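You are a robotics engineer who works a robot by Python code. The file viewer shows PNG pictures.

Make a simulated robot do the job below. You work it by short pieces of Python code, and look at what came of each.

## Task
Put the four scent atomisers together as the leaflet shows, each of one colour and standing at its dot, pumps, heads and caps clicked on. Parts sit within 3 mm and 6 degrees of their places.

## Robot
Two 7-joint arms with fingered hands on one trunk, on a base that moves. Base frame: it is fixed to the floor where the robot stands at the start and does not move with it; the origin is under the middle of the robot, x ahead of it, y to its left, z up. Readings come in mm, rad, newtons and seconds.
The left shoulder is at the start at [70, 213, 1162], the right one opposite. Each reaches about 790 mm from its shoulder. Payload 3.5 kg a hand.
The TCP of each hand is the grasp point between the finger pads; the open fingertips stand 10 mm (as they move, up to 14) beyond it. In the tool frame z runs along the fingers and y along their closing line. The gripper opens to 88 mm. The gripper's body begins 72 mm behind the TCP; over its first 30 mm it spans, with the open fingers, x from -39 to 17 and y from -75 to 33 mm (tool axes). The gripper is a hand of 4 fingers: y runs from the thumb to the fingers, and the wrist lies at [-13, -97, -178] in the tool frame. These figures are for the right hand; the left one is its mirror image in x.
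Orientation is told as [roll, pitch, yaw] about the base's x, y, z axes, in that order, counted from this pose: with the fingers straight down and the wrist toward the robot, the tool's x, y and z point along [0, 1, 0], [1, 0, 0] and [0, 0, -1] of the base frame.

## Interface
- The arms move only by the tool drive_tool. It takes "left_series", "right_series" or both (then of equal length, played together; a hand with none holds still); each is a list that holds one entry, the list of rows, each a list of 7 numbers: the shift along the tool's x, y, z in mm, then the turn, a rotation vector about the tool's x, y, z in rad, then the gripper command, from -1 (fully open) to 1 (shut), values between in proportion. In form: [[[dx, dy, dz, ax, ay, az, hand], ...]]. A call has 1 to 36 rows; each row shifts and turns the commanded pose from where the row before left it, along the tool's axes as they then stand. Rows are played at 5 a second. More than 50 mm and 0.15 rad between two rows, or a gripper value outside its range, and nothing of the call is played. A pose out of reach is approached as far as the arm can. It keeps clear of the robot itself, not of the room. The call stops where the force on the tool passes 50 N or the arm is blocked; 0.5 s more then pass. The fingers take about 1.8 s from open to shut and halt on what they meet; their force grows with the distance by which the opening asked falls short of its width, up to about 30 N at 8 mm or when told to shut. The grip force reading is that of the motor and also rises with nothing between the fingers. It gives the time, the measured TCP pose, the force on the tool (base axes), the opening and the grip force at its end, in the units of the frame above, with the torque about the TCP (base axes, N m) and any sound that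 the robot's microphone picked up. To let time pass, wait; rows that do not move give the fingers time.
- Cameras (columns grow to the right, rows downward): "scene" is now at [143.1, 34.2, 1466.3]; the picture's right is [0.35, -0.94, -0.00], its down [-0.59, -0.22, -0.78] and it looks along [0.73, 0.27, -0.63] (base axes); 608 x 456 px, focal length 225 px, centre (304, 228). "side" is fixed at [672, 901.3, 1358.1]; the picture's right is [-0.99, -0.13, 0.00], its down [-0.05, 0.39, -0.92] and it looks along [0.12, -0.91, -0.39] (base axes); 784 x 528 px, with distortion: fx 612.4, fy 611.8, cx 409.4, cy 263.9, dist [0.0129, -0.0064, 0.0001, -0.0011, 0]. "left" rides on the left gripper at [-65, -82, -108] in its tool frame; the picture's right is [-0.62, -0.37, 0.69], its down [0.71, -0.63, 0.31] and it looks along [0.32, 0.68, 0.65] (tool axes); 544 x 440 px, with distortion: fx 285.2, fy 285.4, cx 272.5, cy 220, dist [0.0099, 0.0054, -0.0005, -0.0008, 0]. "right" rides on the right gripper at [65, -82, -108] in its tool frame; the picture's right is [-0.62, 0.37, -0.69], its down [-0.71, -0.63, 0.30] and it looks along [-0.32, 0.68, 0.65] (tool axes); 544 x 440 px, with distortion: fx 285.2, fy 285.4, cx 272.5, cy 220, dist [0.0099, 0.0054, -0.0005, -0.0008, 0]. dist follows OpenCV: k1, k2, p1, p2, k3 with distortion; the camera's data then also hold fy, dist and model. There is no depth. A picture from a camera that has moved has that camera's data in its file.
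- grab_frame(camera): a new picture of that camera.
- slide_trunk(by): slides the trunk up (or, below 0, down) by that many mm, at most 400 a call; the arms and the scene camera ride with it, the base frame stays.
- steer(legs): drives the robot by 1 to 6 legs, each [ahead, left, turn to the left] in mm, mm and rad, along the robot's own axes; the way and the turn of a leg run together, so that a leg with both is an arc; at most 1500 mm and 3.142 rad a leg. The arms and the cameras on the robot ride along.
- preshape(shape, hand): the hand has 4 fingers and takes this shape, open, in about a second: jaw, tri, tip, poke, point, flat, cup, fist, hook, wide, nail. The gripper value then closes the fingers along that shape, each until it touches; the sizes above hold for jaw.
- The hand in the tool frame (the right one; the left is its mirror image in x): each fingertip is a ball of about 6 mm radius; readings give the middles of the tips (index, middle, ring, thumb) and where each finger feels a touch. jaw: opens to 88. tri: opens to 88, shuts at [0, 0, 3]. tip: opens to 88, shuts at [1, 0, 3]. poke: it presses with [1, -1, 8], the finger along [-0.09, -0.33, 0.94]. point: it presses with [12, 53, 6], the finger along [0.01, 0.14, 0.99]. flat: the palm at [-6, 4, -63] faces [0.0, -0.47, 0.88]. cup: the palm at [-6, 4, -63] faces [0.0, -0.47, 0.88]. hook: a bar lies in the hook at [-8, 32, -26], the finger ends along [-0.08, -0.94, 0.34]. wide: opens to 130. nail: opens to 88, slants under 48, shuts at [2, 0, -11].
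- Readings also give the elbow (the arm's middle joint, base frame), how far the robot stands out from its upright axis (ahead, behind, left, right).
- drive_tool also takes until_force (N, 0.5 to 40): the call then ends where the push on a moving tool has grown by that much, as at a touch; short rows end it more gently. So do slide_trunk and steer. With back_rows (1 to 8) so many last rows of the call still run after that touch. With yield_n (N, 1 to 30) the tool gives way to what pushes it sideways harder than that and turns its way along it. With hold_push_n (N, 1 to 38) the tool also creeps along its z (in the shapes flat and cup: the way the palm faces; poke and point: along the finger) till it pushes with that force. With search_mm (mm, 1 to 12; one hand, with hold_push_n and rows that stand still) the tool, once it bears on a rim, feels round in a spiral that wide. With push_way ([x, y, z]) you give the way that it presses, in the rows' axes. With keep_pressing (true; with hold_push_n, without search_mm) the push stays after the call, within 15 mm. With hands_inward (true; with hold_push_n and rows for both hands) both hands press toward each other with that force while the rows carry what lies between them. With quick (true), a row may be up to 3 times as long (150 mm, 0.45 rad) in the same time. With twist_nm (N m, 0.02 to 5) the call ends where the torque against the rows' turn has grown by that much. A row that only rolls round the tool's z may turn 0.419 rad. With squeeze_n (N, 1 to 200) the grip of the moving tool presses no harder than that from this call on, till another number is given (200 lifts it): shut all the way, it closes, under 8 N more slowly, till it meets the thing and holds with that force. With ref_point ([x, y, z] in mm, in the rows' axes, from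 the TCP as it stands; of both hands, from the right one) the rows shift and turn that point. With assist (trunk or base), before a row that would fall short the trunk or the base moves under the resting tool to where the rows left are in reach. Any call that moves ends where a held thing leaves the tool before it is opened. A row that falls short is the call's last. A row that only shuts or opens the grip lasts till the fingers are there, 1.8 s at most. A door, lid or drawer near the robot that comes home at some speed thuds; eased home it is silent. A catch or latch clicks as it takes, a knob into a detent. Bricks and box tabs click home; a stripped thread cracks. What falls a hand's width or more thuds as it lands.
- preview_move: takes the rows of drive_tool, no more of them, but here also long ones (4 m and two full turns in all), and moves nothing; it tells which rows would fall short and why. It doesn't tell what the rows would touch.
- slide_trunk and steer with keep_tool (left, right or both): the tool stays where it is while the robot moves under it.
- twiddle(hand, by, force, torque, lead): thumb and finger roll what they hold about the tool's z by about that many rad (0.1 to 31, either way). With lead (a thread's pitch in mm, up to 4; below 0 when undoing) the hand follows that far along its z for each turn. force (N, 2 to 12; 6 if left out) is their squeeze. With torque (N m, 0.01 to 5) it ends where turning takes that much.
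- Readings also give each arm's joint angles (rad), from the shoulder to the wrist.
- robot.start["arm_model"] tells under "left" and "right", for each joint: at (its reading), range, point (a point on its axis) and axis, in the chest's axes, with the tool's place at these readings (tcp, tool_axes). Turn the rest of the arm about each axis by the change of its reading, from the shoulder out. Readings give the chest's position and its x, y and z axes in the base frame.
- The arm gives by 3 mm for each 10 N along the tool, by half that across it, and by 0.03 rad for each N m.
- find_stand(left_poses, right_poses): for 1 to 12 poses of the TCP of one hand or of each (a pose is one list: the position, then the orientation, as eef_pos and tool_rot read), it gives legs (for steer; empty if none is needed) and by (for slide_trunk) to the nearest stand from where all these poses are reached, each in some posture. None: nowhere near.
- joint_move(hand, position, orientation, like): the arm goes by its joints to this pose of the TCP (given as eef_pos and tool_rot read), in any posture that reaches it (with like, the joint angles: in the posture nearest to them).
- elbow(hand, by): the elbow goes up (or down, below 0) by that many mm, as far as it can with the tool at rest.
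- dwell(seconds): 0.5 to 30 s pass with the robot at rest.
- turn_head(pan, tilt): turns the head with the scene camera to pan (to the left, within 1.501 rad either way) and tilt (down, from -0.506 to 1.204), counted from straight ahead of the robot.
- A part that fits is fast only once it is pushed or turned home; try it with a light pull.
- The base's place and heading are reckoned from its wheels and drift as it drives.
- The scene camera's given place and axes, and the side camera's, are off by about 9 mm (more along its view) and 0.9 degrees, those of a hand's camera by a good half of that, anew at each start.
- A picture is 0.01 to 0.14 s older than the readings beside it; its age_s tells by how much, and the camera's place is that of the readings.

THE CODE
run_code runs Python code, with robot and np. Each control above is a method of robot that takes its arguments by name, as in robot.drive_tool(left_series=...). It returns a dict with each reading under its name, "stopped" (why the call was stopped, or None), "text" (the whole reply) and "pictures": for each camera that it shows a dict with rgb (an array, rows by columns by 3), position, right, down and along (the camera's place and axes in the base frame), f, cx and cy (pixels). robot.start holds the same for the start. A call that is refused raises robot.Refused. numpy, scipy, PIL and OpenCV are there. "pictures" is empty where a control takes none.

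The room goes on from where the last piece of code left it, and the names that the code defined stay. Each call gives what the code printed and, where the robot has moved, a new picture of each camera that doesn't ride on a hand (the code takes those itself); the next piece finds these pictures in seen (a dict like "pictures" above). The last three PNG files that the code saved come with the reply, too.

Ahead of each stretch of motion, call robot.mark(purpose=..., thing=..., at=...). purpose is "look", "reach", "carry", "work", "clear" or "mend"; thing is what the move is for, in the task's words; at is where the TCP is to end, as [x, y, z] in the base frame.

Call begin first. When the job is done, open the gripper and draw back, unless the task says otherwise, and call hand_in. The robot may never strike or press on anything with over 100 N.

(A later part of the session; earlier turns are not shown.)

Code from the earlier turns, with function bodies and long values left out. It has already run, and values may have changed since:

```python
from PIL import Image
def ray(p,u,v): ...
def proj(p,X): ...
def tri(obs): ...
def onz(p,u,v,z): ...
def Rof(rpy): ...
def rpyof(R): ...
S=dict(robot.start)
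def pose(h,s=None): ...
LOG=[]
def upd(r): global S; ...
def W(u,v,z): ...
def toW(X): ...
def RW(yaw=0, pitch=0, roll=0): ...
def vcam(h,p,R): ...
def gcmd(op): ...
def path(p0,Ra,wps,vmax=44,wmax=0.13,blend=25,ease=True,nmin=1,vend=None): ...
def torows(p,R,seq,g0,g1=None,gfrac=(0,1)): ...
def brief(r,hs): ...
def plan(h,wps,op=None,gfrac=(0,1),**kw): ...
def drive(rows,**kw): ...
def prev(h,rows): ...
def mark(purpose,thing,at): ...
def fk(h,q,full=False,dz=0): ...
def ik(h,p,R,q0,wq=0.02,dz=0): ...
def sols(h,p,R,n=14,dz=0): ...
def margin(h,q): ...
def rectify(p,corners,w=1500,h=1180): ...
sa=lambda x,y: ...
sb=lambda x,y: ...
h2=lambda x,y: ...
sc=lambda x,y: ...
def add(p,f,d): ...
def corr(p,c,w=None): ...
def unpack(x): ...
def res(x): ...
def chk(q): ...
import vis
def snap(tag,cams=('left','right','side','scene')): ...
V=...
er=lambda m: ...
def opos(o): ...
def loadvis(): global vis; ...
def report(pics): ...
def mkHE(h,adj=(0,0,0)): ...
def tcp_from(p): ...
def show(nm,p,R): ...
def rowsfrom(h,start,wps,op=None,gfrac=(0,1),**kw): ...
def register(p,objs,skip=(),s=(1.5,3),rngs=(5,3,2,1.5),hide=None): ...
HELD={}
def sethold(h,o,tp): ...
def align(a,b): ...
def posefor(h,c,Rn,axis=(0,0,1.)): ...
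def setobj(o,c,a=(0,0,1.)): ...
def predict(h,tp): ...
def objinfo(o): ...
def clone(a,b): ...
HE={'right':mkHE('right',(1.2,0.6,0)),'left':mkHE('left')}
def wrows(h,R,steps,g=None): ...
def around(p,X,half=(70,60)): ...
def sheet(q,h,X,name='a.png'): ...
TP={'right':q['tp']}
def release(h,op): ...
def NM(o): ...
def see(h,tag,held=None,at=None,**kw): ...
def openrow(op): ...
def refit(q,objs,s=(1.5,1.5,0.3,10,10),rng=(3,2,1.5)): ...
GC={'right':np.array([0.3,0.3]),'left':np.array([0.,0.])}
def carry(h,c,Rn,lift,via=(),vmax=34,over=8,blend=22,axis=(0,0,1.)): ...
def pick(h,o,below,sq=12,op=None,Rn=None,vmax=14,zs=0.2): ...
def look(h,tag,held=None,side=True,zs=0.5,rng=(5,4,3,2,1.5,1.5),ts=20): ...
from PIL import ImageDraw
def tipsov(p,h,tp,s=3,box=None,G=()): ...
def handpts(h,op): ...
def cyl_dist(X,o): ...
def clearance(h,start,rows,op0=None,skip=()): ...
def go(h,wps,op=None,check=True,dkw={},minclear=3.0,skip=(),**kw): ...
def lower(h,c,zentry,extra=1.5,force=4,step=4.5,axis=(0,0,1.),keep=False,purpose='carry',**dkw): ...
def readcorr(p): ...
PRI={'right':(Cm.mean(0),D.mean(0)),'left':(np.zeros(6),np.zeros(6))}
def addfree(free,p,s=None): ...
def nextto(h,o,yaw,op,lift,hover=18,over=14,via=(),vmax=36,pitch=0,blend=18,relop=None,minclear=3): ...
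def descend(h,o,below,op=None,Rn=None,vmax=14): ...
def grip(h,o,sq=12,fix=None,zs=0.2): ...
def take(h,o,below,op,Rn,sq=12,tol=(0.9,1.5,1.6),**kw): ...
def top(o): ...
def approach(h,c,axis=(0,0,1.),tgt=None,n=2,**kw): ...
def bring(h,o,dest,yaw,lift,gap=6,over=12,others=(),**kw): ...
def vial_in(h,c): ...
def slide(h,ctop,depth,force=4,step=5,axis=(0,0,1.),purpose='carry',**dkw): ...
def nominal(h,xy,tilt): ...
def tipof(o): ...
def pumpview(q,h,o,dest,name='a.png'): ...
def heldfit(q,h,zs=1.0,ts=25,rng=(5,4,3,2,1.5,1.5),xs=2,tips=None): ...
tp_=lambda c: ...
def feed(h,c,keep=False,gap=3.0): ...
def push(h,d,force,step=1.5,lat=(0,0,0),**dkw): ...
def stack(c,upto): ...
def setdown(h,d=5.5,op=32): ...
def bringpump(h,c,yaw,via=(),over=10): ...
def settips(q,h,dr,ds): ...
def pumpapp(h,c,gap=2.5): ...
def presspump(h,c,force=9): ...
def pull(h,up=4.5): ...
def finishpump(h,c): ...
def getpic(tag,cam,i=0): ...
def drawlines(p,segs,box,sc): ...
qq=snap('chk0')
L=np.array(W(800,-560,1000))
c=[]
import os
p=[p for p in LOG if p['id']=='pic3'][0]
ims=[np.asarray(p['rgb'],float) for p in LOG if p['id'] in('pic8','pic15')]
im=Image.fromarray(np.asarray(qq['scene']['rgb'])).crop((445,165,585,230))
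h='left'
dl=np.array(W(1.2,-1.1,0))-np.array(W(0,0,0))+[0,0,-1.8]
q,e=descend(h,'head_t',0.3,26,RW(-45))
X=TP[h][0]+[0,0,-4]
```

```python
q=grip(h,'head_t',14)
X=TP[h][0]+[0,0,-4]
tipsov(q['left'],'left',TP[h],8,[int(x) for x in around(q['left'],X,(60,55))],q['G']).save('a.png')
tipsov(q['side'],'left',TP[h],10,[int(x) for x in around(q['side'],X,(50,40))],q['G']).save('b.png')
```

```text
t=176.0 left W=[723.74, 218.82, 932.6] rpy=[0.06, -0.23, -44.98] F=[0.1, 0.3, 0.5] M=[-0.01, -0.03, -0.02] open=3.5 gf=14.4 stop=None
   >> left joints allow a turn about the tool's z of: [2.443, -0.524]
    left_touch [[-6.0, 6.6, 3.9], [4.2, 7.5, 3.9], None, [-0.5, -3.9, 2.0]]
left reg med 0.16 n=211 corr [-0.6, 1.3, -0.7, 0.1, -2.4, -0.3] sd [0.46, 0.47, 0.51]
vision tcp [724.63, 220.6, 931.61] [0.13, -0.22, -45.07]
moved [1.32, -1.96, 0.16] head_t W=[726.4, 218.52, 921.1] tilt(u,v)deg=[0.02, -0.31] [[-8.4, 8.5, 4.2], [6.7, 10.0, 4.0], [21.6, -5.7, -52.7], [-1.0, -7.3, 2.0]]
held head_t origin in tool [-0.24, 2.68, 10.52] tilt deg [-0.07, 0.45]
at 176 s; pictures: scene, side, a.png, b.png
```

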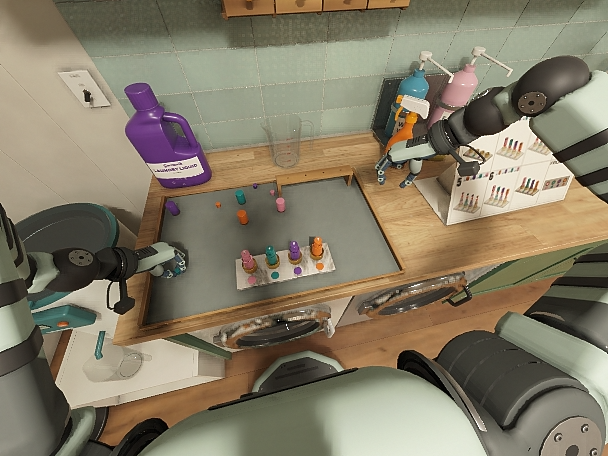

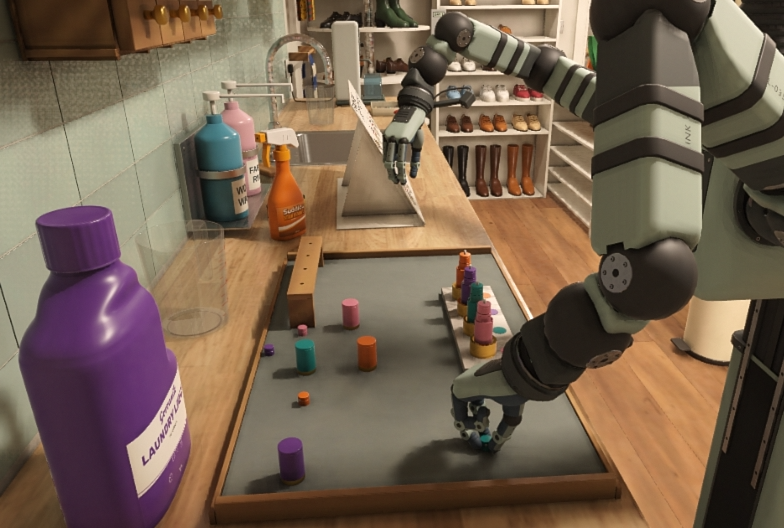

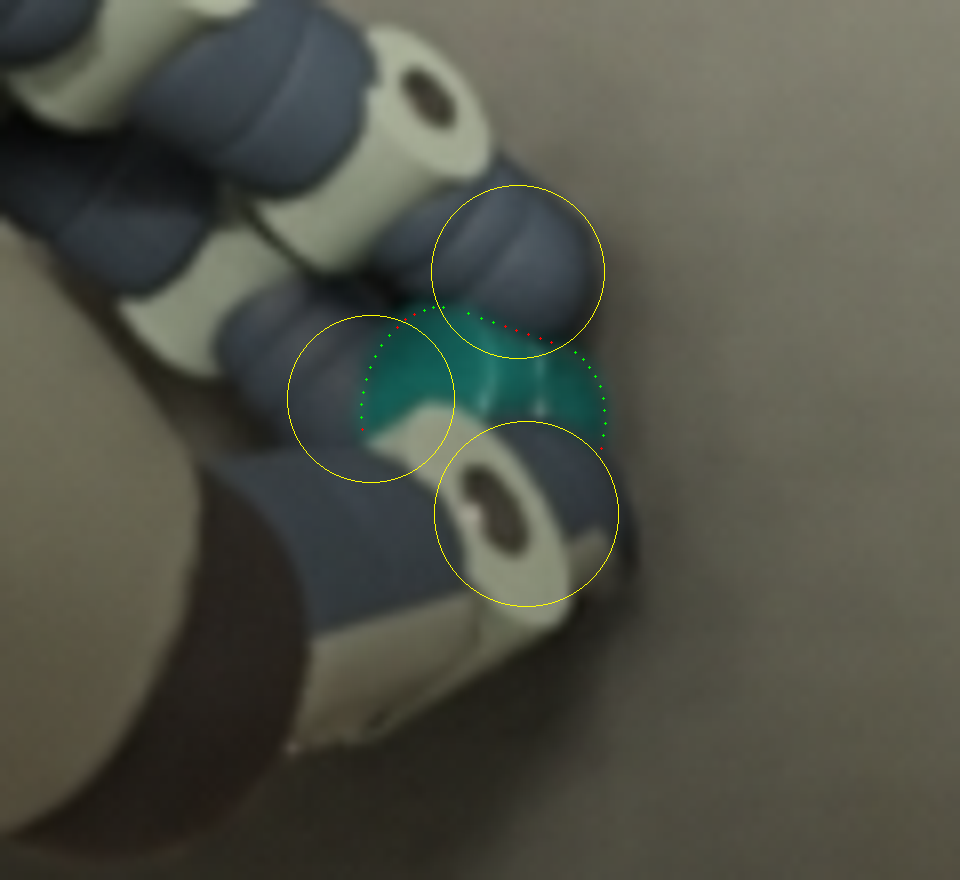

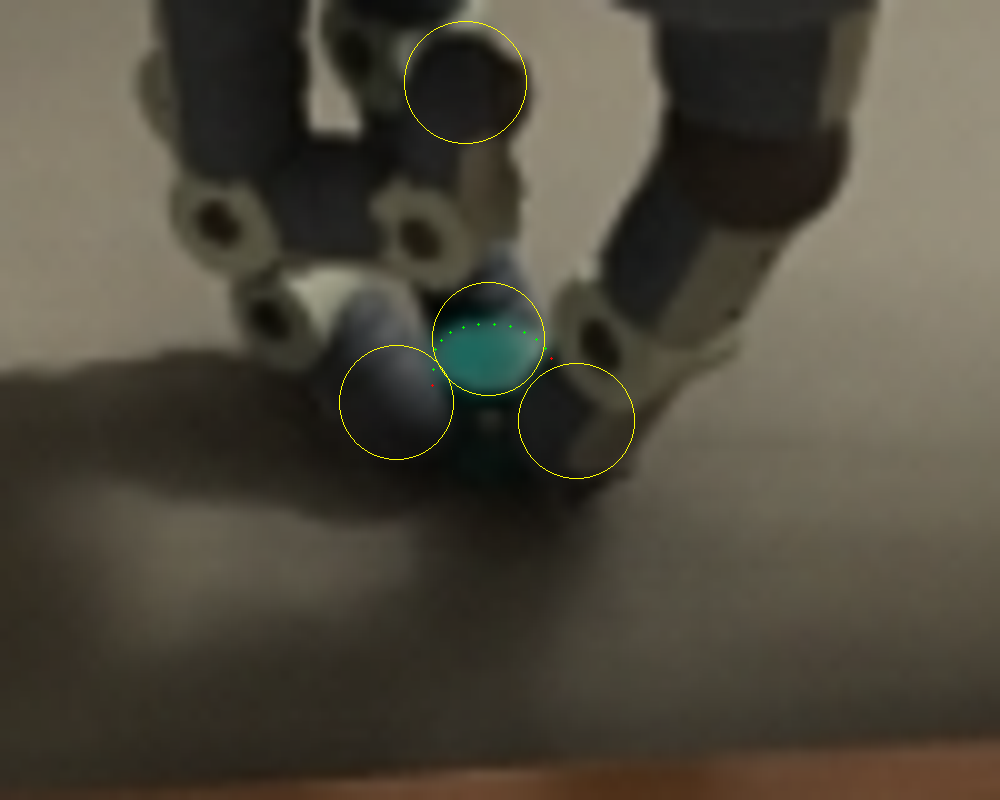

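```python
GC['left']=np.array([-0.3,2.2])
q=bring(h,'head_t','pump_t',-45,lift=118,gap=12,over=16,others=())
```

```text
clear [(7.2, 'pump_t', 11), (16.2, 'vial_t', 11), (23.6, 'pump_p', 9), (33.9, 'vial_p', 9)]
t=181.0 left W=[695.73, -11.57, 1025.7] rpy=[-0.0, -0.23, -44.98] F=[-0.1, 0.3, 0.0] M=[-0.02, 0.01, -0.03] open=3.1 gf=14.3 stop=None
   >> left joints allow a turn about the tool's z of: [2.618, -1.396]
    left_touch [[-6.6, 5.0, 3.7], [3.7, 5.7, 4.9], None, [-0.4, -5.2, 3.9]]
target     [694.82, -10.68, 1025.3] [-0.07, -0.45, -45.0]
left reg med 0.20 n=769 corr [-0.1, 1.6, -0.5, 1.7, -1.2, -0.0] sd [0.18, 0.18, 0.09]
vision tcp [696.33, -10.01, 1024.14] [0.15, -0.18, -45.1]
pred head_t W=[698.1, -12.08, 1013.62] tilt(u,v)deg=[0.04, -0.35]
fit  head_t W=[696.87, -11.23, 1014.2] tilt(u,v)deg=[0.01, -0.41] med 0.44 [30, 15] sd [0.36, 0.19, 0.34, 18.14, 19.81]
off target [0.28, 1.58, -0.59]
refit pump_t W=[696.48, -12.81, 991.47] tilt(u,v)deg=[-0.01, -0.02] [20, 18]
fit  head_t W=[696.88, -11.24, 1014.2] tilt(u,v)deg=[0.01, -0.42] med 0.44 [30, 15] sd [0.36, 0.19, 0.34, 18.14, 19.81]
off [0.4, 1.58, 11.43]
at 181 s; pictures: scene, side, a.png
```

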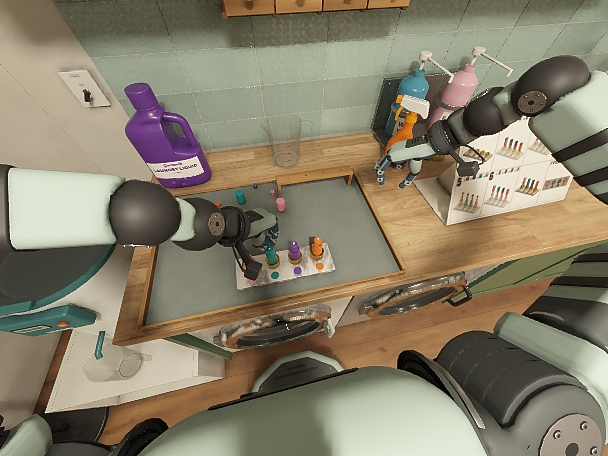

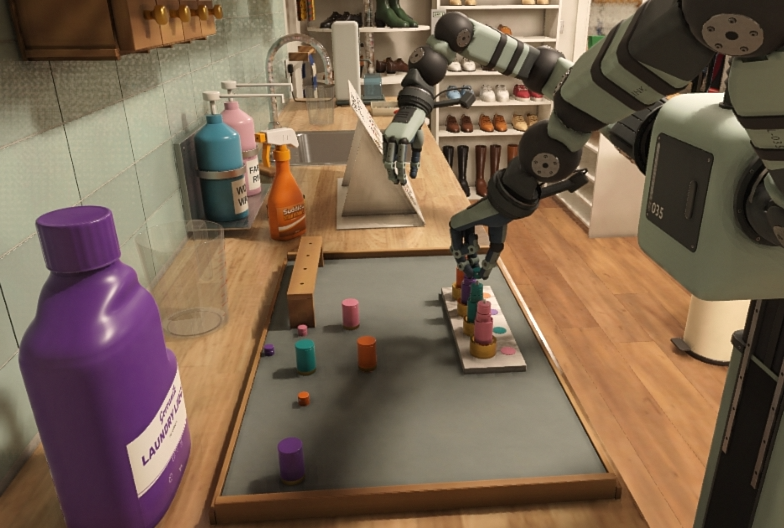

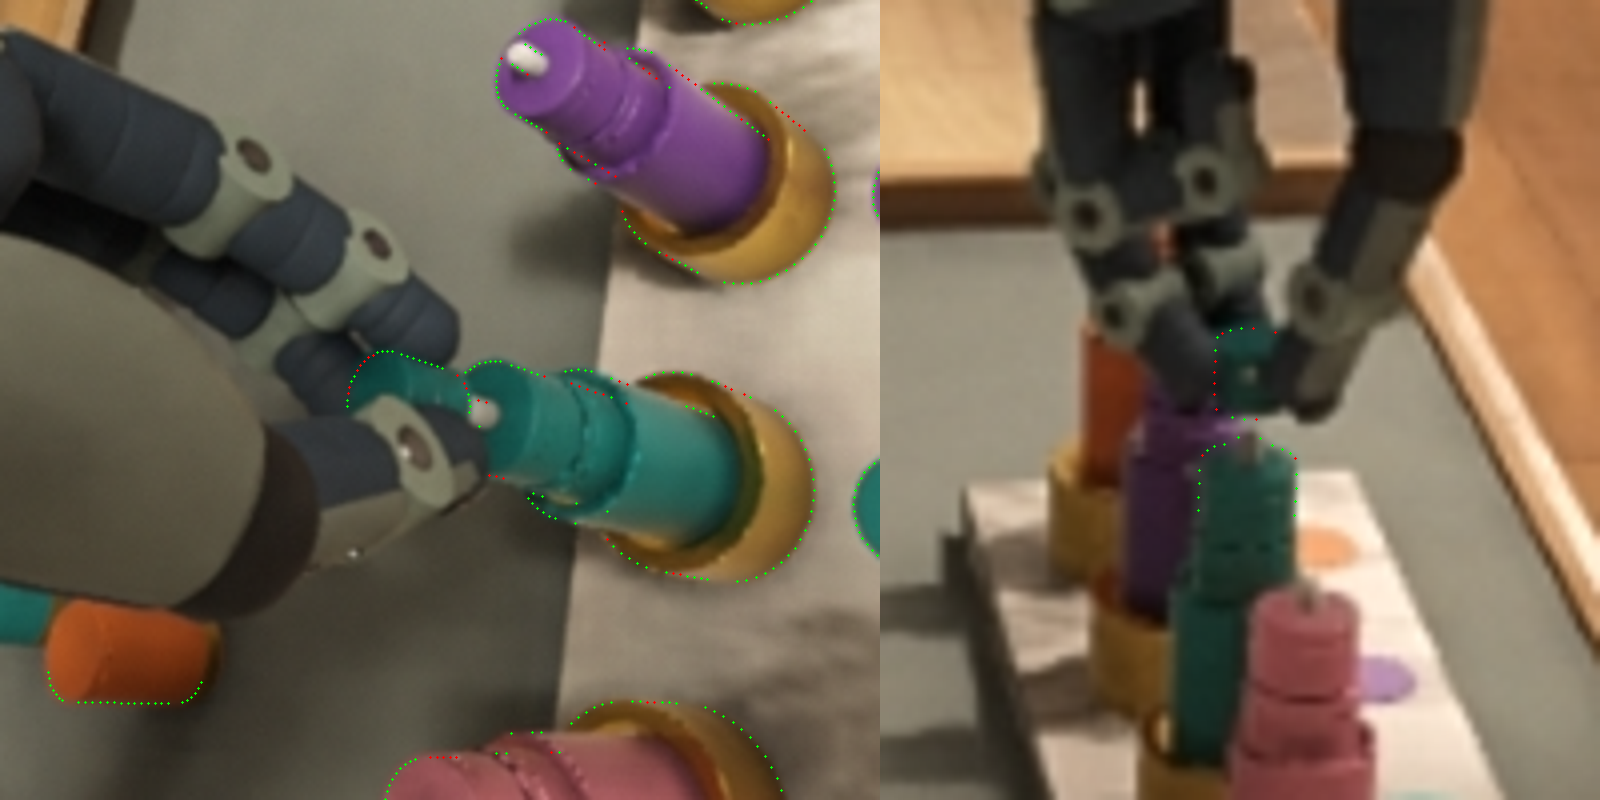

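```python
GC['left']=np.array([-0.3,1.4])
def circ(c,R,r,z,n=48):
    ph=np.linspace(0,2*np.pi,n);return c+np.c_[r*np.cos(ph),r*np.sin(ph),np.full(n,z)]@R.T
def zoom(p,X,half,s,items,gain=1.0):
    box=[int(x) for x in around(p,X,half)]
    a=np.asarray(p['rgb'],float)/255;a=(np.clip(a*gain,0,1)**0.8*255).astype(np.uint8)
    im=Image.fromarray(a).crop(box);im=im.resize((im.width*s,im.height*s),Image.BICUBIC);d=ImageDraw.Draw(im);cp=vis.campose(p,V)
    for o_,r,z,col in items:
        c,R=vis.opose(o_,V);uv=(vis.pj(p,cp,circ(c,R,r,z))-box[:2]+.5)*s
        for x,y in uv: d.ellipse([x-1,y-1,x+1,y+1],fill=col)
    return im
def hsheet(q,k,name='a.png'):
    H_,P_='head_'+k,'pump_'+k;Y=(255,255,0);C=(255,60,60)
    it=[(H_,V['he_r'],0,Y),(H_,V['he_r'],V['he_h'],Y),(P_,V['pu_r'],V['pu_h'],C),(P_,V['pu_r'],0,C),(P_,1.8,V['pu_h'],C),(P_,1.8,V['pu_H'],C)]
    X=top(P_)+[0,0,8]
    a=zoom(q['left'],X,(40,40),10,it,1.3);b=zoom(q['side'],X,(20,25),16,it,1.6)
    im=Image.new('RGB',(a.width+b.width,800));im.paste(a,(0,0));im.paste(b,(a.width,0));im.save(name)
hsheet(q,'t')
```

```text
at 181 s; pictures: a.png
```

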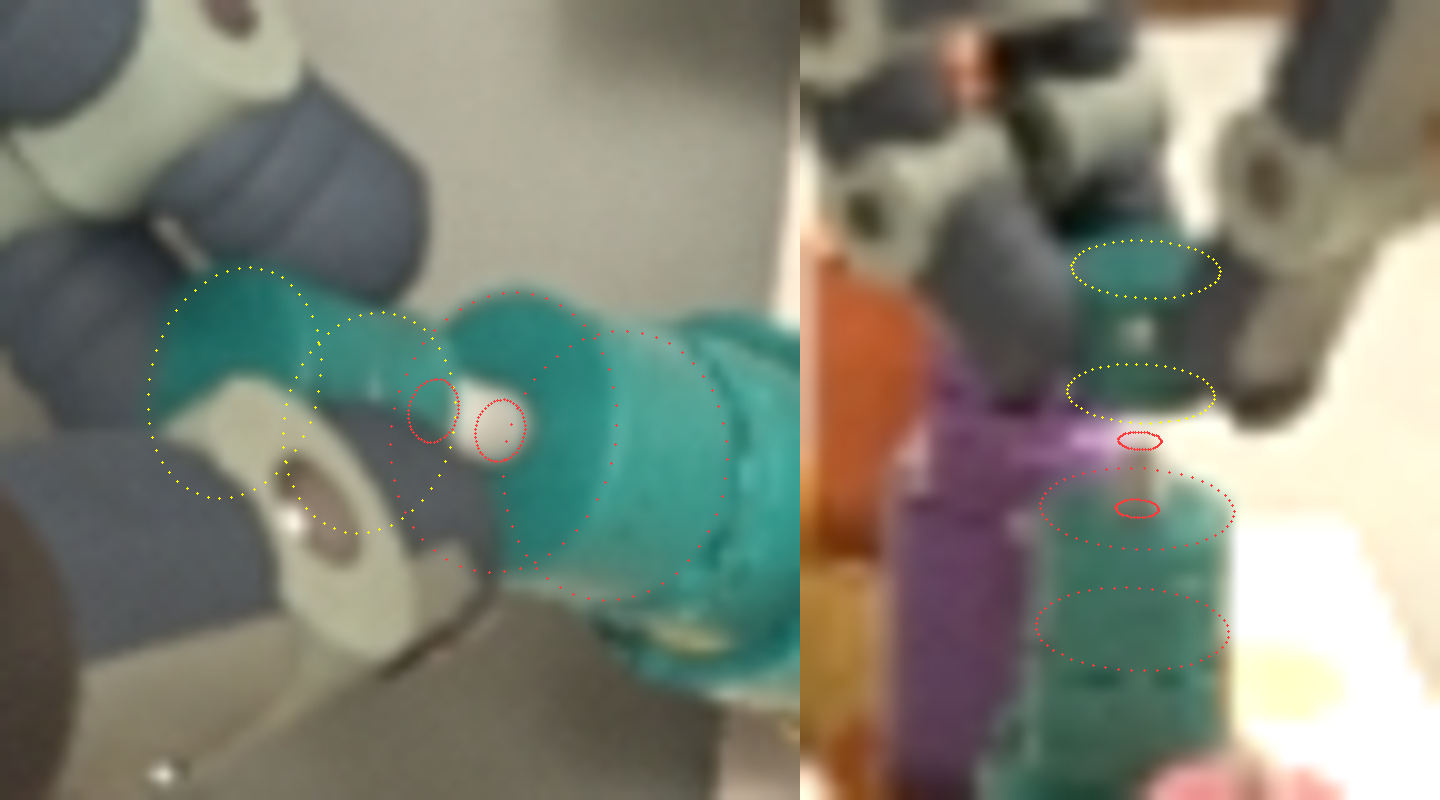

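```python
q=approach(h,top('pump_t')+[0,0,7.8],zs=0.3,ts=10)
hsheet(q,'t')
```

```text
held head_t origin in tool [-0.5, 1.22, 9.94] tilt deg [-0.14, 0.48]
t=182.0 left W=[696.2, -12.19, 1022.4] rpy=[-0.29, -0.4, -45.03] F=[-0.5, 0.2, 0.2] M=[0.0, 0.01, 0.02] open=3.1 gf=13.4 stop=None
   >> left joints allow a turn about the tool's z of: [2.618, -1.396]
    left_touch [[-5.9, 4.5, 4.3], [2.9, 5.6, 4.7], None, [-1.3, -5.3, 2.8]]
left reg med 0.20 n=781 corr [0.5, 1.8, -0.4, 1.2, -2.2, -0.7] sd [0.17, 0.17, 0.08]
vision tcp [696.44, -11.68, 1021.47] [-0.21, -0.37, -45.14]
pred head_t W=[696.97, -12.97, 1011.54] tilt(u,v)deg=[0.13, -0.02]
fit  head_t W=[696.62, -12.93, 1011.73] tilt(u,v)deg=[0.14, -0.02] med 0.31 [31, 17] sd [0.3, 0.16, 0.22, 9.73, 9.97]
off target [0.14, -0.12, 1.16]
at 182 s; pictures: scene, side, a.png
```

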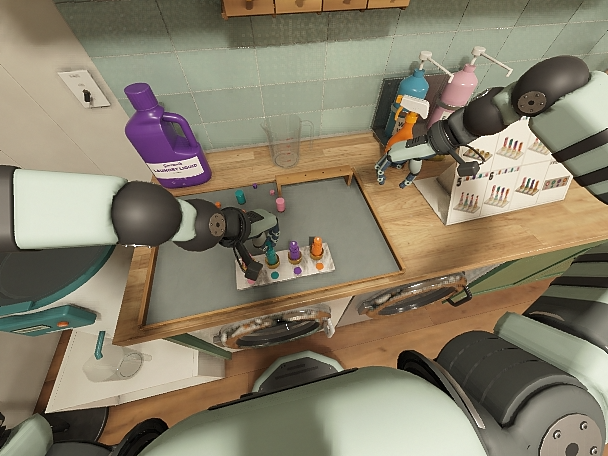

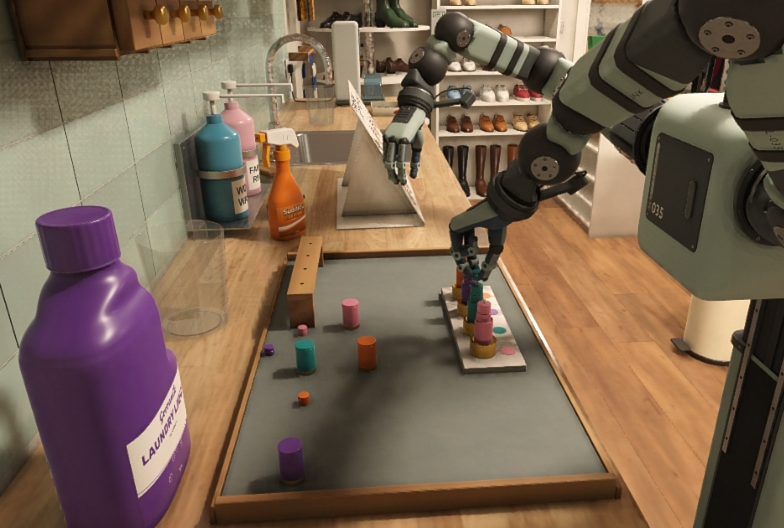

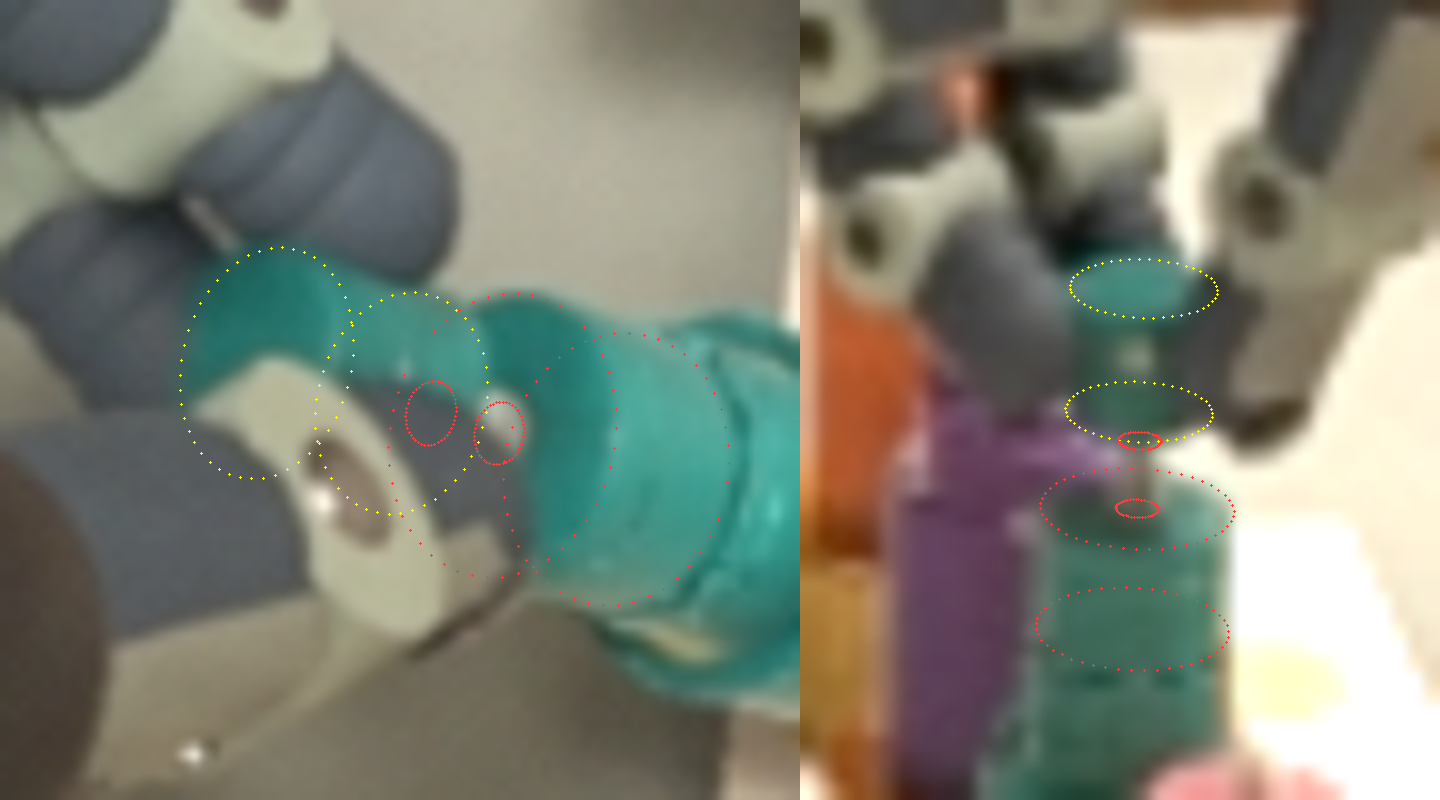

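```python
mark('work',NM('head_t'),TP[h][0]-[0,0,8.9])
r=push(h,12.5,9,step=1.5)
q=see(h,'push_head_t','head_t',zs=1.0,ts=10);print('above collar',np.round(toW(opos('head_t')-top('pump_t')),2).tolist());hsheet(q,'t')
```

```text
t=184.1 left W=[695.23, -13.3, 1014.5] rpy=[-0.29, -0.57, -45.09] F=[0.9, 0.2, 6.7] M=[0.02, 0.0, -0.01] open=3.6 gf=14.3 stop=None
   >> left joints allow a turn about the tool's z of: [2.618, -1.396] | heard: snap
    left_touch [[-5.1, 4.7, 3.3], [3.8, 6.8, 4.6], None, [-1.7, -4.5, 2.7]]
left reg med 0.20 n=794 corr [0.2, 2.0, -0.6, 0.6, -3.3, -1.1] sd [0.16, 0.17, 0.08]
vision tcp [695.36, -11.99, 1011.59] [-0.17, -0.58, -45.07]
pred head_t W=[695.92, -13.31, 1001.66] tilt(u,v)deg=[-0.05, 0.1]
fit  head_t W=[695.94, -13.24, 1002.99] tilt(u,v)deg=[-0.06, 0.04] med 0.19 [24, 11] sd [0.4, 0.19, 0.37, 9.89, 9.98]
above collar [-0.54, -0.42, 0.22]
at 184 s; pictures: scene, side, a.png
```

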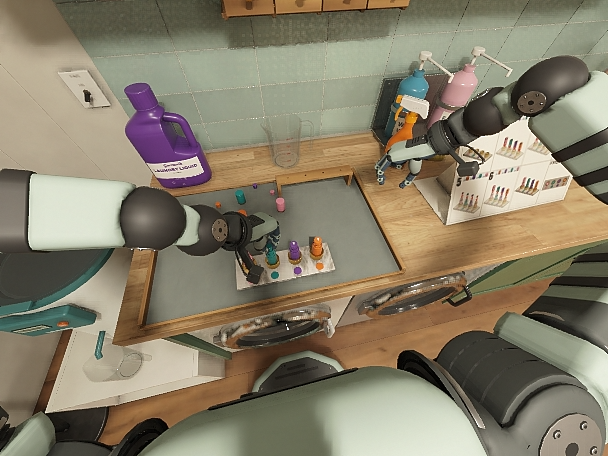

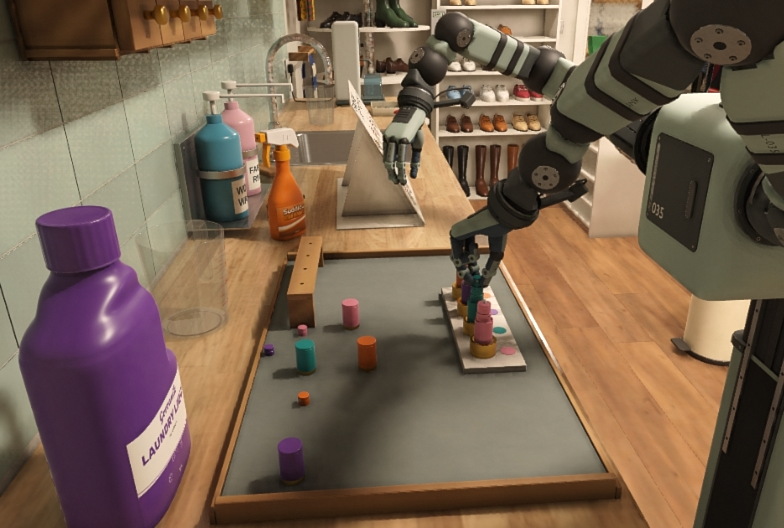

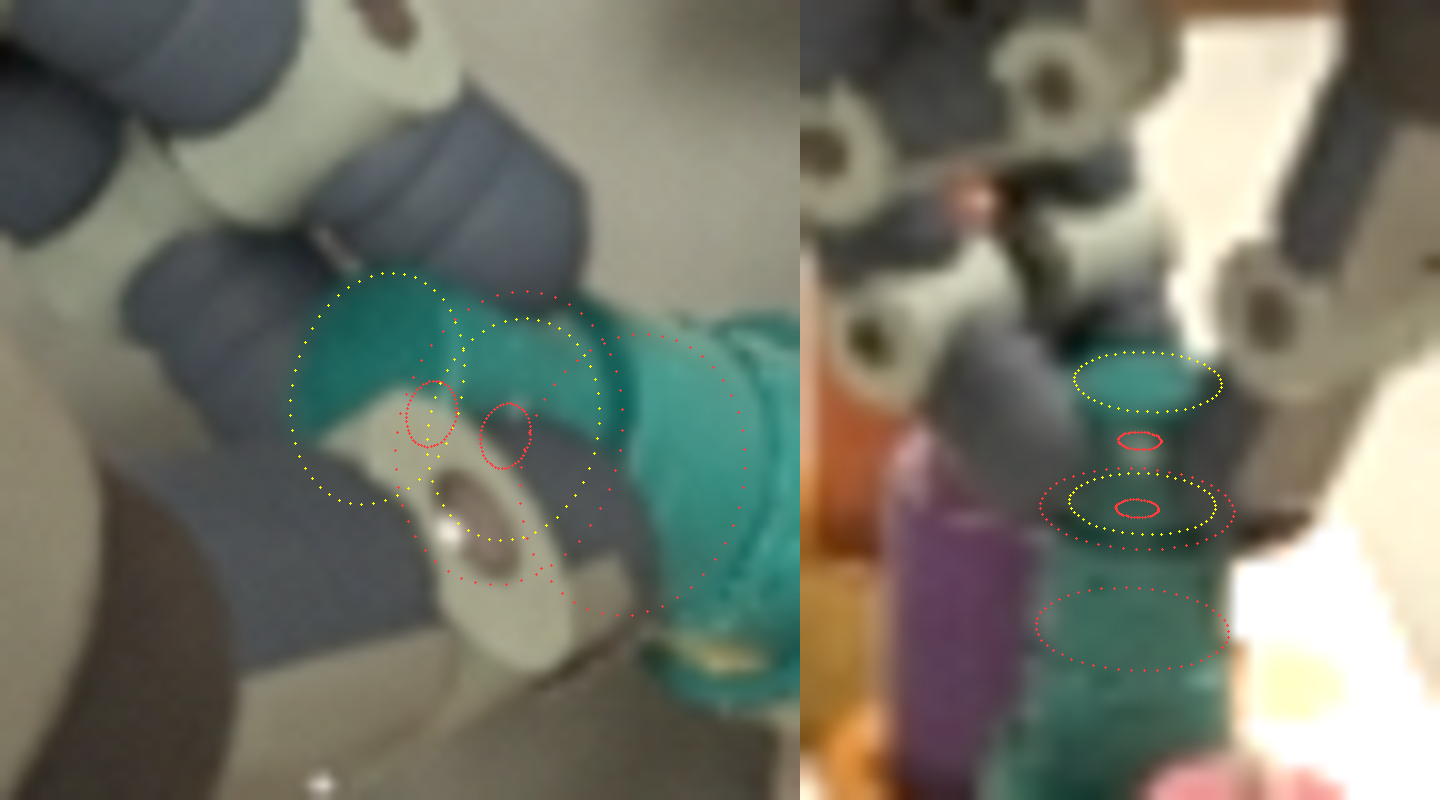

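```python
sethold(h,'head_t',TP[h]);HELD[h]['c'][2]=9.6
q=pull(h,3.5);hsheet(q,'t')
```

```text
held head_t origin in tool [-0.45, 1.21, 8.61] tilt deg [-0.18, 0.51]
t=185.0 left W=[693.5, -12.81, 1017.0] rpy=[-0.29, -0.34, -45.03] F=[0.1, -0.3, 0.2] M=[0.03, 0.01, -0.01] open=3.3 gf=14.0 stop=None
   >> left joints allow a turn about the tool's z of: [2.618, -1.396]
    left_touch [[-4.5, 4.9, 3.9], [4.6, 5.9, 4.9], None, [-1.0, -4.7, 3.3]]
left reg med 0.19 n=780 corr [0.4, 2.9, -1.8, 0.1, -3.7, 1.1] sd [0.17, 0.17, 0.08]
vision tcp [695.23, -11.06, 1014.16] [-0.23, -0.28, -45.14]
pred head_t W=[695.77, -12.29, 1004.57] tilt(u,v)deg=[0.2, -0.13]
fit  head_t W=[695.46, -12.26, 1005.1] tilt(u,v)deg=[0.21, -0.16] med 0.28 [33, 10] sd [0.41, 0.18, 0.38, 9.86, 9.98]
at 185 s; pictures: scene, side, b.png, a.png
```

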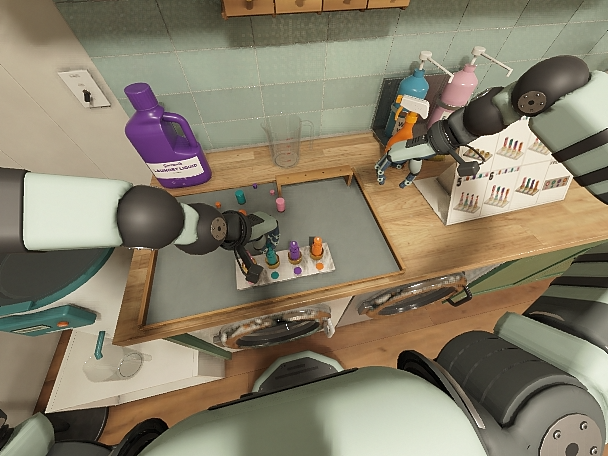

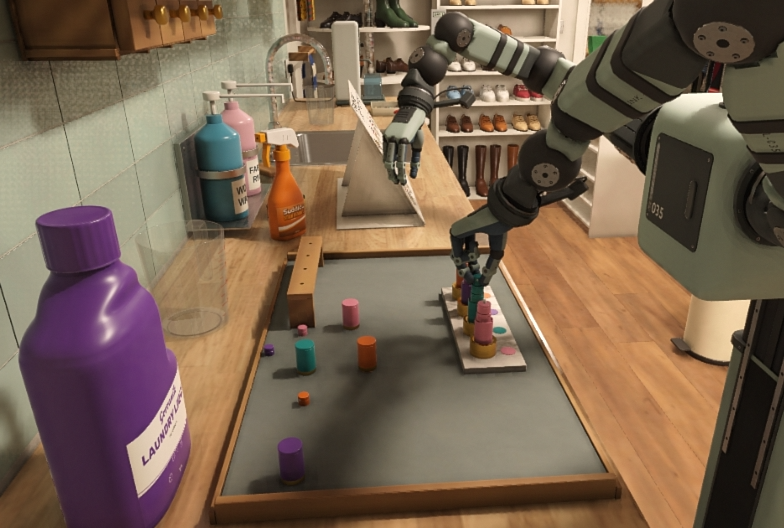

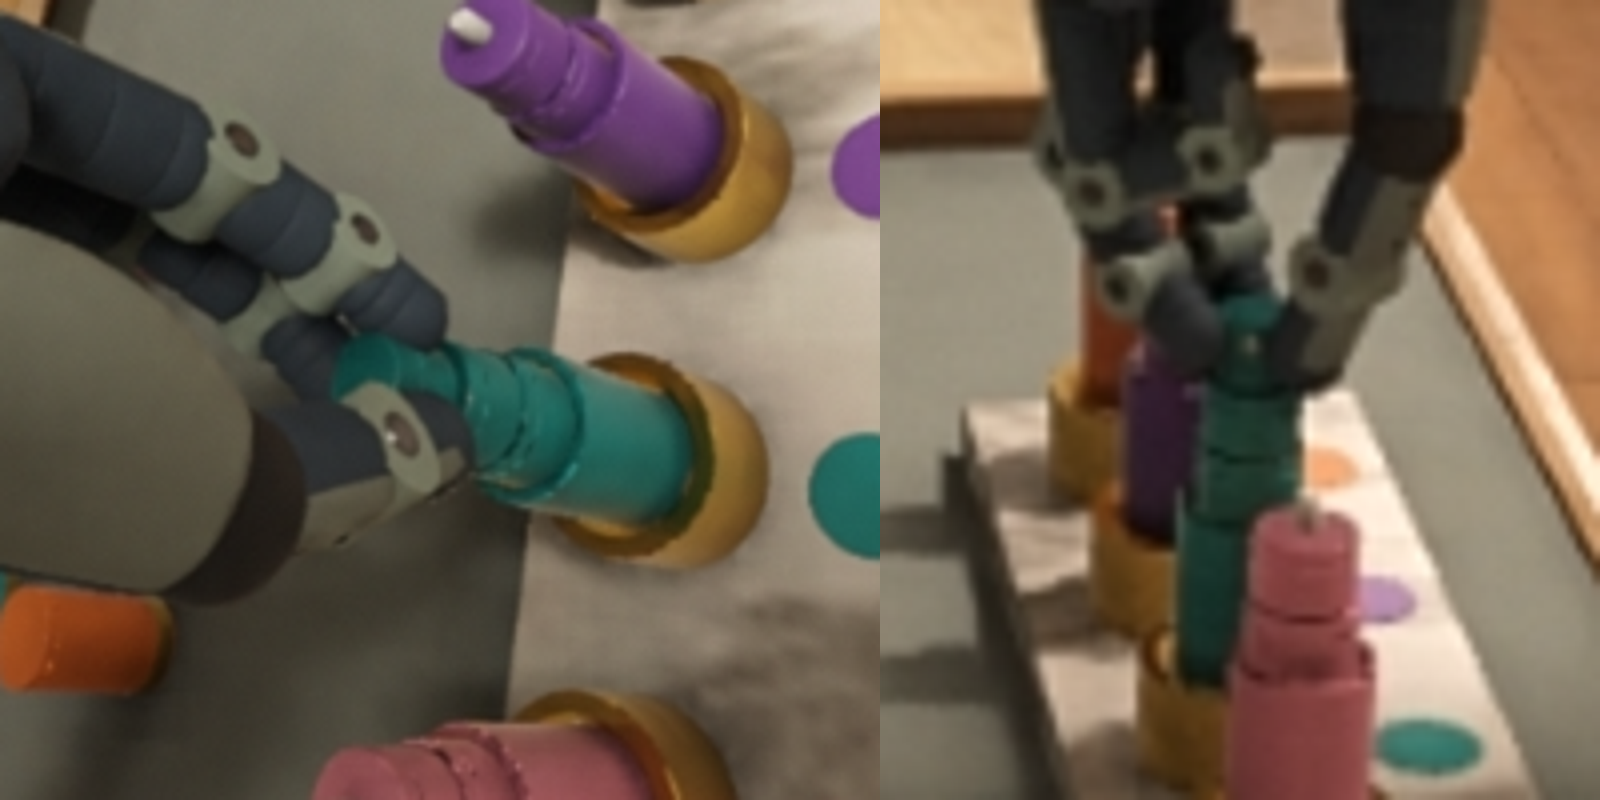

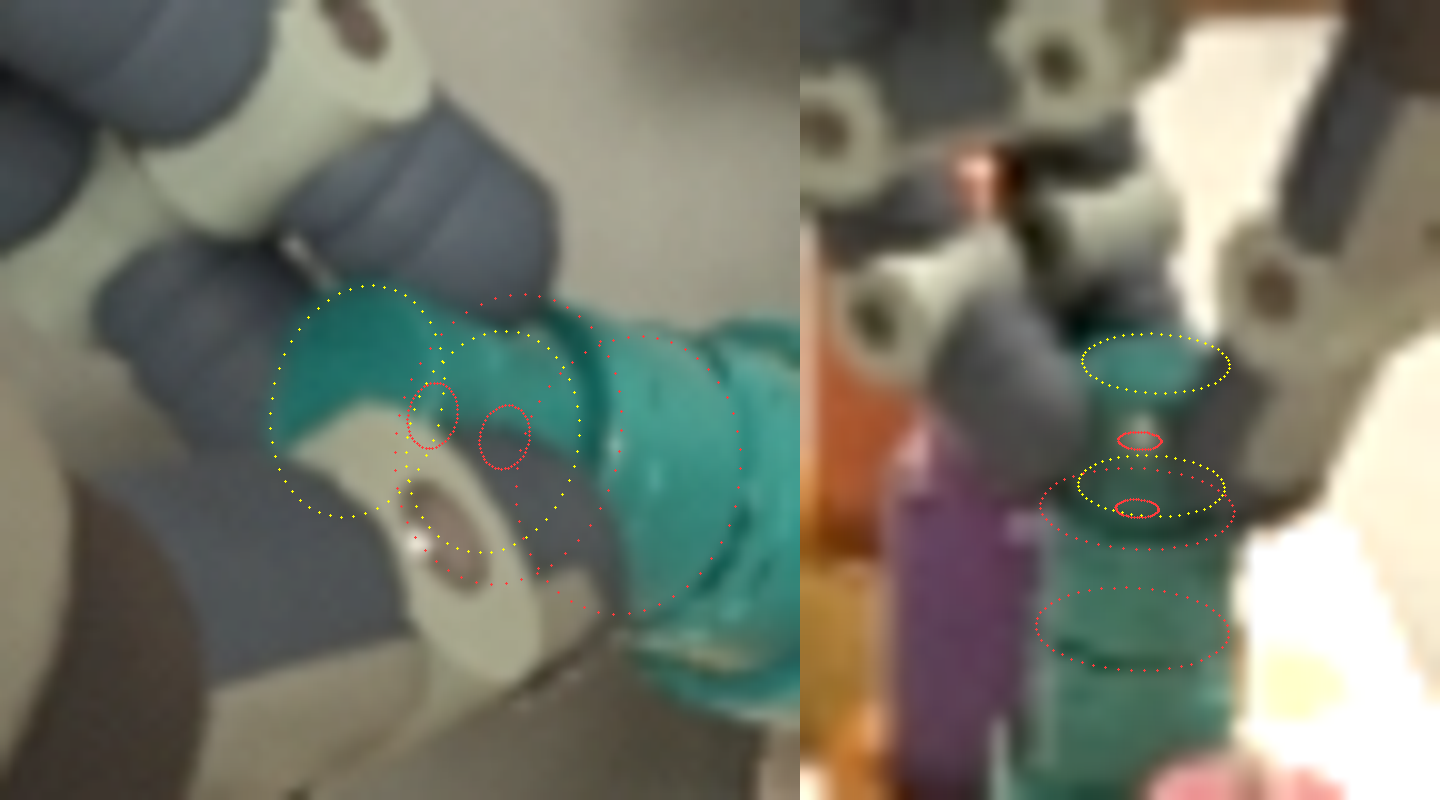

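```python
def seat(o,z,on):
    c=opos(on).copy();c[2]=z;setobj(o,c)
setdown(h,3.6,26)
seat('head_t',1002.9,'pump_t')
q=nextto(h,'head_o',-45,26,lift=36,hover=18,over=16,via=[(W(860,90,1015),None)],vmax=42)
refit(q,['head_o'],s=(1,1,0.05,0.5,0.5));sheet(q,h,opos('head_o')+[0,0,10])
```

```text
t=185.7 left W=[694.98, -11.71, 1013.7] rpy=[-0.23, -0.34, -44.98] F=[-0.3, -0.5, 1.6] M=[0.01, 0.03, -0.02] open=3.3 gf=14.0 stop=None
   >> left joints allow a turn about the tool's z of: [2.618, -1.396]
    left_touch [[-4.7, 4.7, 3.6], [4.1, 6.4, 4.6], None, [0.6, -4.4, 3.0]]
t=187.2 left W=[693.39, -12.38, 1013.1] rpy=[-0.34, -0.34, -45.03] F=[-1.0, -0.5, -0.2] M=[-0.03, 0.03, 0.01] open=25.0 gf=0.0 stop=None
   >> left joints allow a turn about the tool's z of: [2.618, -1.396]
clear [(5.5, 'head_t', 1), (7.1, 'pump_t', 1), (12.1, 'vial_t', 1), (13.2, 'head_o', 11)]
t=189.8 left W=[922.84, 118.52, 950.8] rpy=[-0.34, -0.34, -45.03] F=[0.5, -0.6, 0.0] M=[0.02, -0.02, 0.04] open=24.9 gf=0.1 stop=None
   >> left joints allow a turn about the tool's z of: [1.047, -1.92]
left reg med 0.26 n=300 corr [1.5, 0.8, -1.1, 3.3, -1.3, 1.2] sd [0.23, 0.2, 0.1]
vision tcp [923.12, 119.95, 950.08] [-0.25, -0.38, -45.17]
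target     [924.07, 121.06, 950.3] [0.0, 0.0, -45.0]
refit head_o W=[923.96, 120.64, 920.94] tilt(u,v)deg=[0.0, -0.0] [48, 29]
at 190 s; pictures: scene, side, a.png
```

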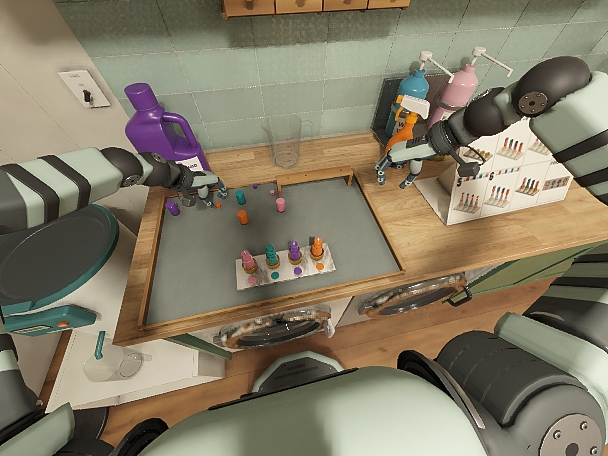

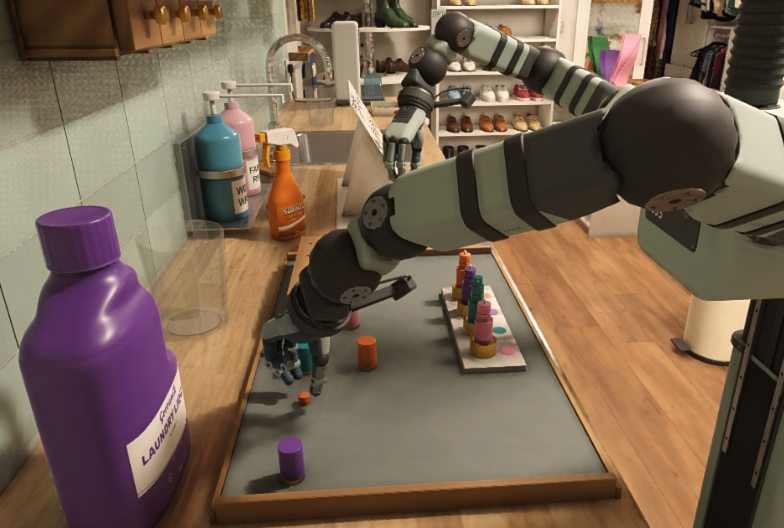

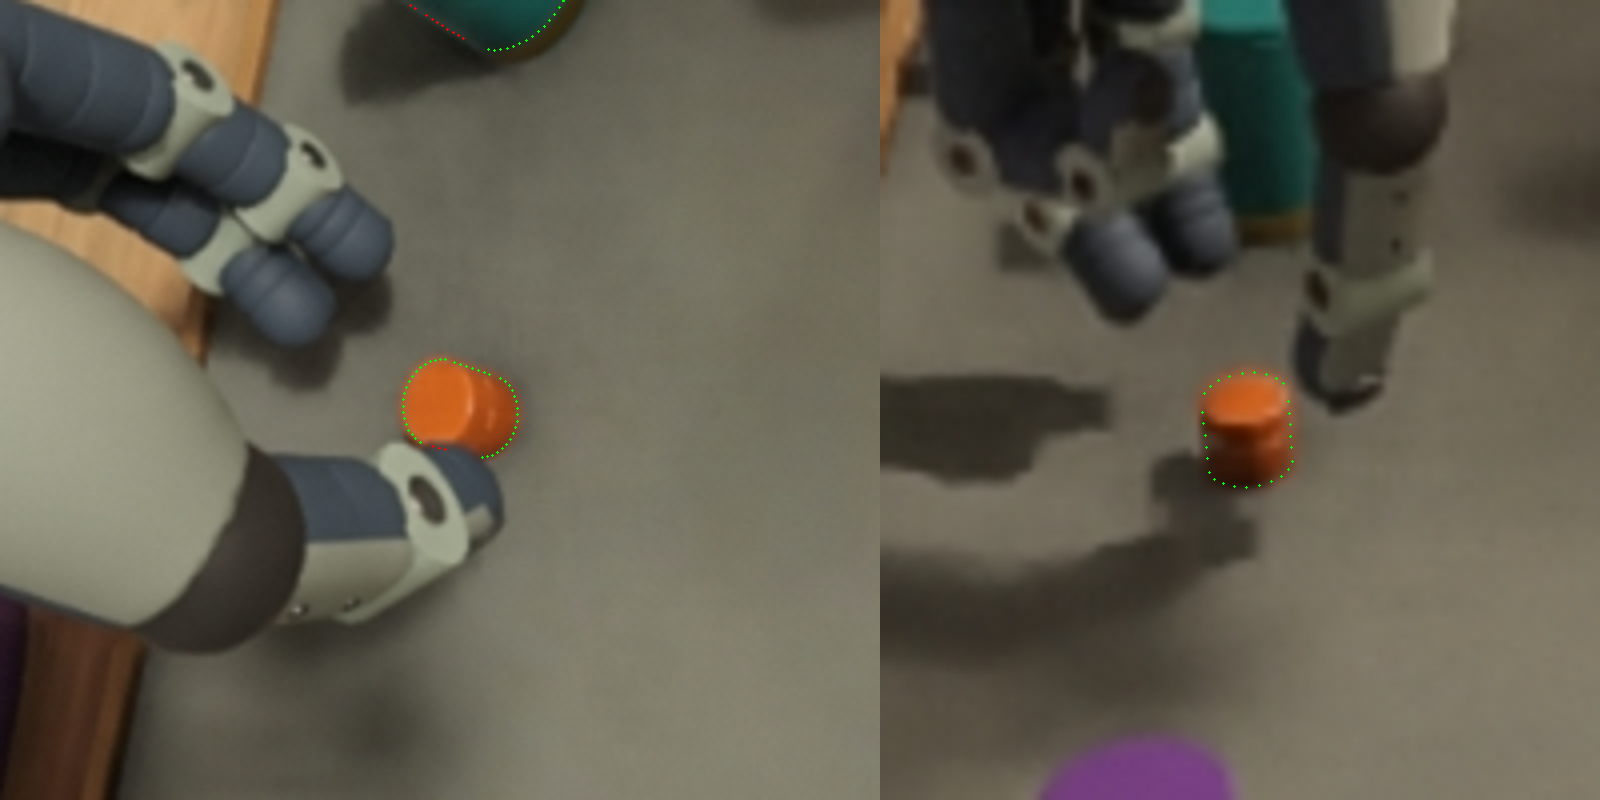

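```python
q=take(h,'head_o',0.5,26,RW(-45),sq=14,tol=(1.2,1.6,1.5))
```

```text
t=190.8 left W=[922.99, 121.46, 934.5] rpy=[0.06, 0.23, -44.4] F=[-0.2, 0.0, -1.1] M=[-0.02, -0.02, 0.03] open=24.9 gf=0.1 stop=None
   >> left joints allow a turn about the tool's z of: [1.047, -1.92]
left reg med 0.23 n=307 corr [0.3, 0.9, -0.5, 2.1, -4.9, -0.7] sd [0.18, 0.17, 0.08]
vision tcp [923.79, 122.3, 932.08] [0.21, 0.03, -44.58]
left to go (tool) [-0.75, -0.11, 0.29]
t=192.7 left W=[922.87, 121.38, 934.4] rpy=[0.06, 0.23, -44.52] F=[-0.1, 0.4, -0.3] M=[-0.02, 0.0, 0.01] open=4.7 gf=10.7 stop=None
   >> left joints allow a turn about the tool's z of: [1.047, -1.92]
    left_touch [[-4.1, 3.3, 3.6], [5.8, 7.0, 2.8], None, [1.7, -4.2, 1.1]]
left reg med 0.22 n=253 corr [0.6, 0.5, -0.5, 1.5, -5.5, 0.6] sd [0.2, 0.19, 0.11]
vision tcp [923.46, 121.93, 931.96] [0.26, 0.05, -44.63]
moved [1.68, 0.74, 0.01] head_o W=[925.63, 121.39, 920.95] tilt(u,v)deg=[0.14, 0.01] [[-6.9, 3.3, 3.0], [8.0, 10.4, 3.8], [20.9, -6.4, -51.8], [-1.5, -7.7, 0.9]]
held head_o origin in tool [1.09, 1.94, 11.01] tilt deg [0.36, 0.04]
at 193 s; pictures: scene, side, b.png
```

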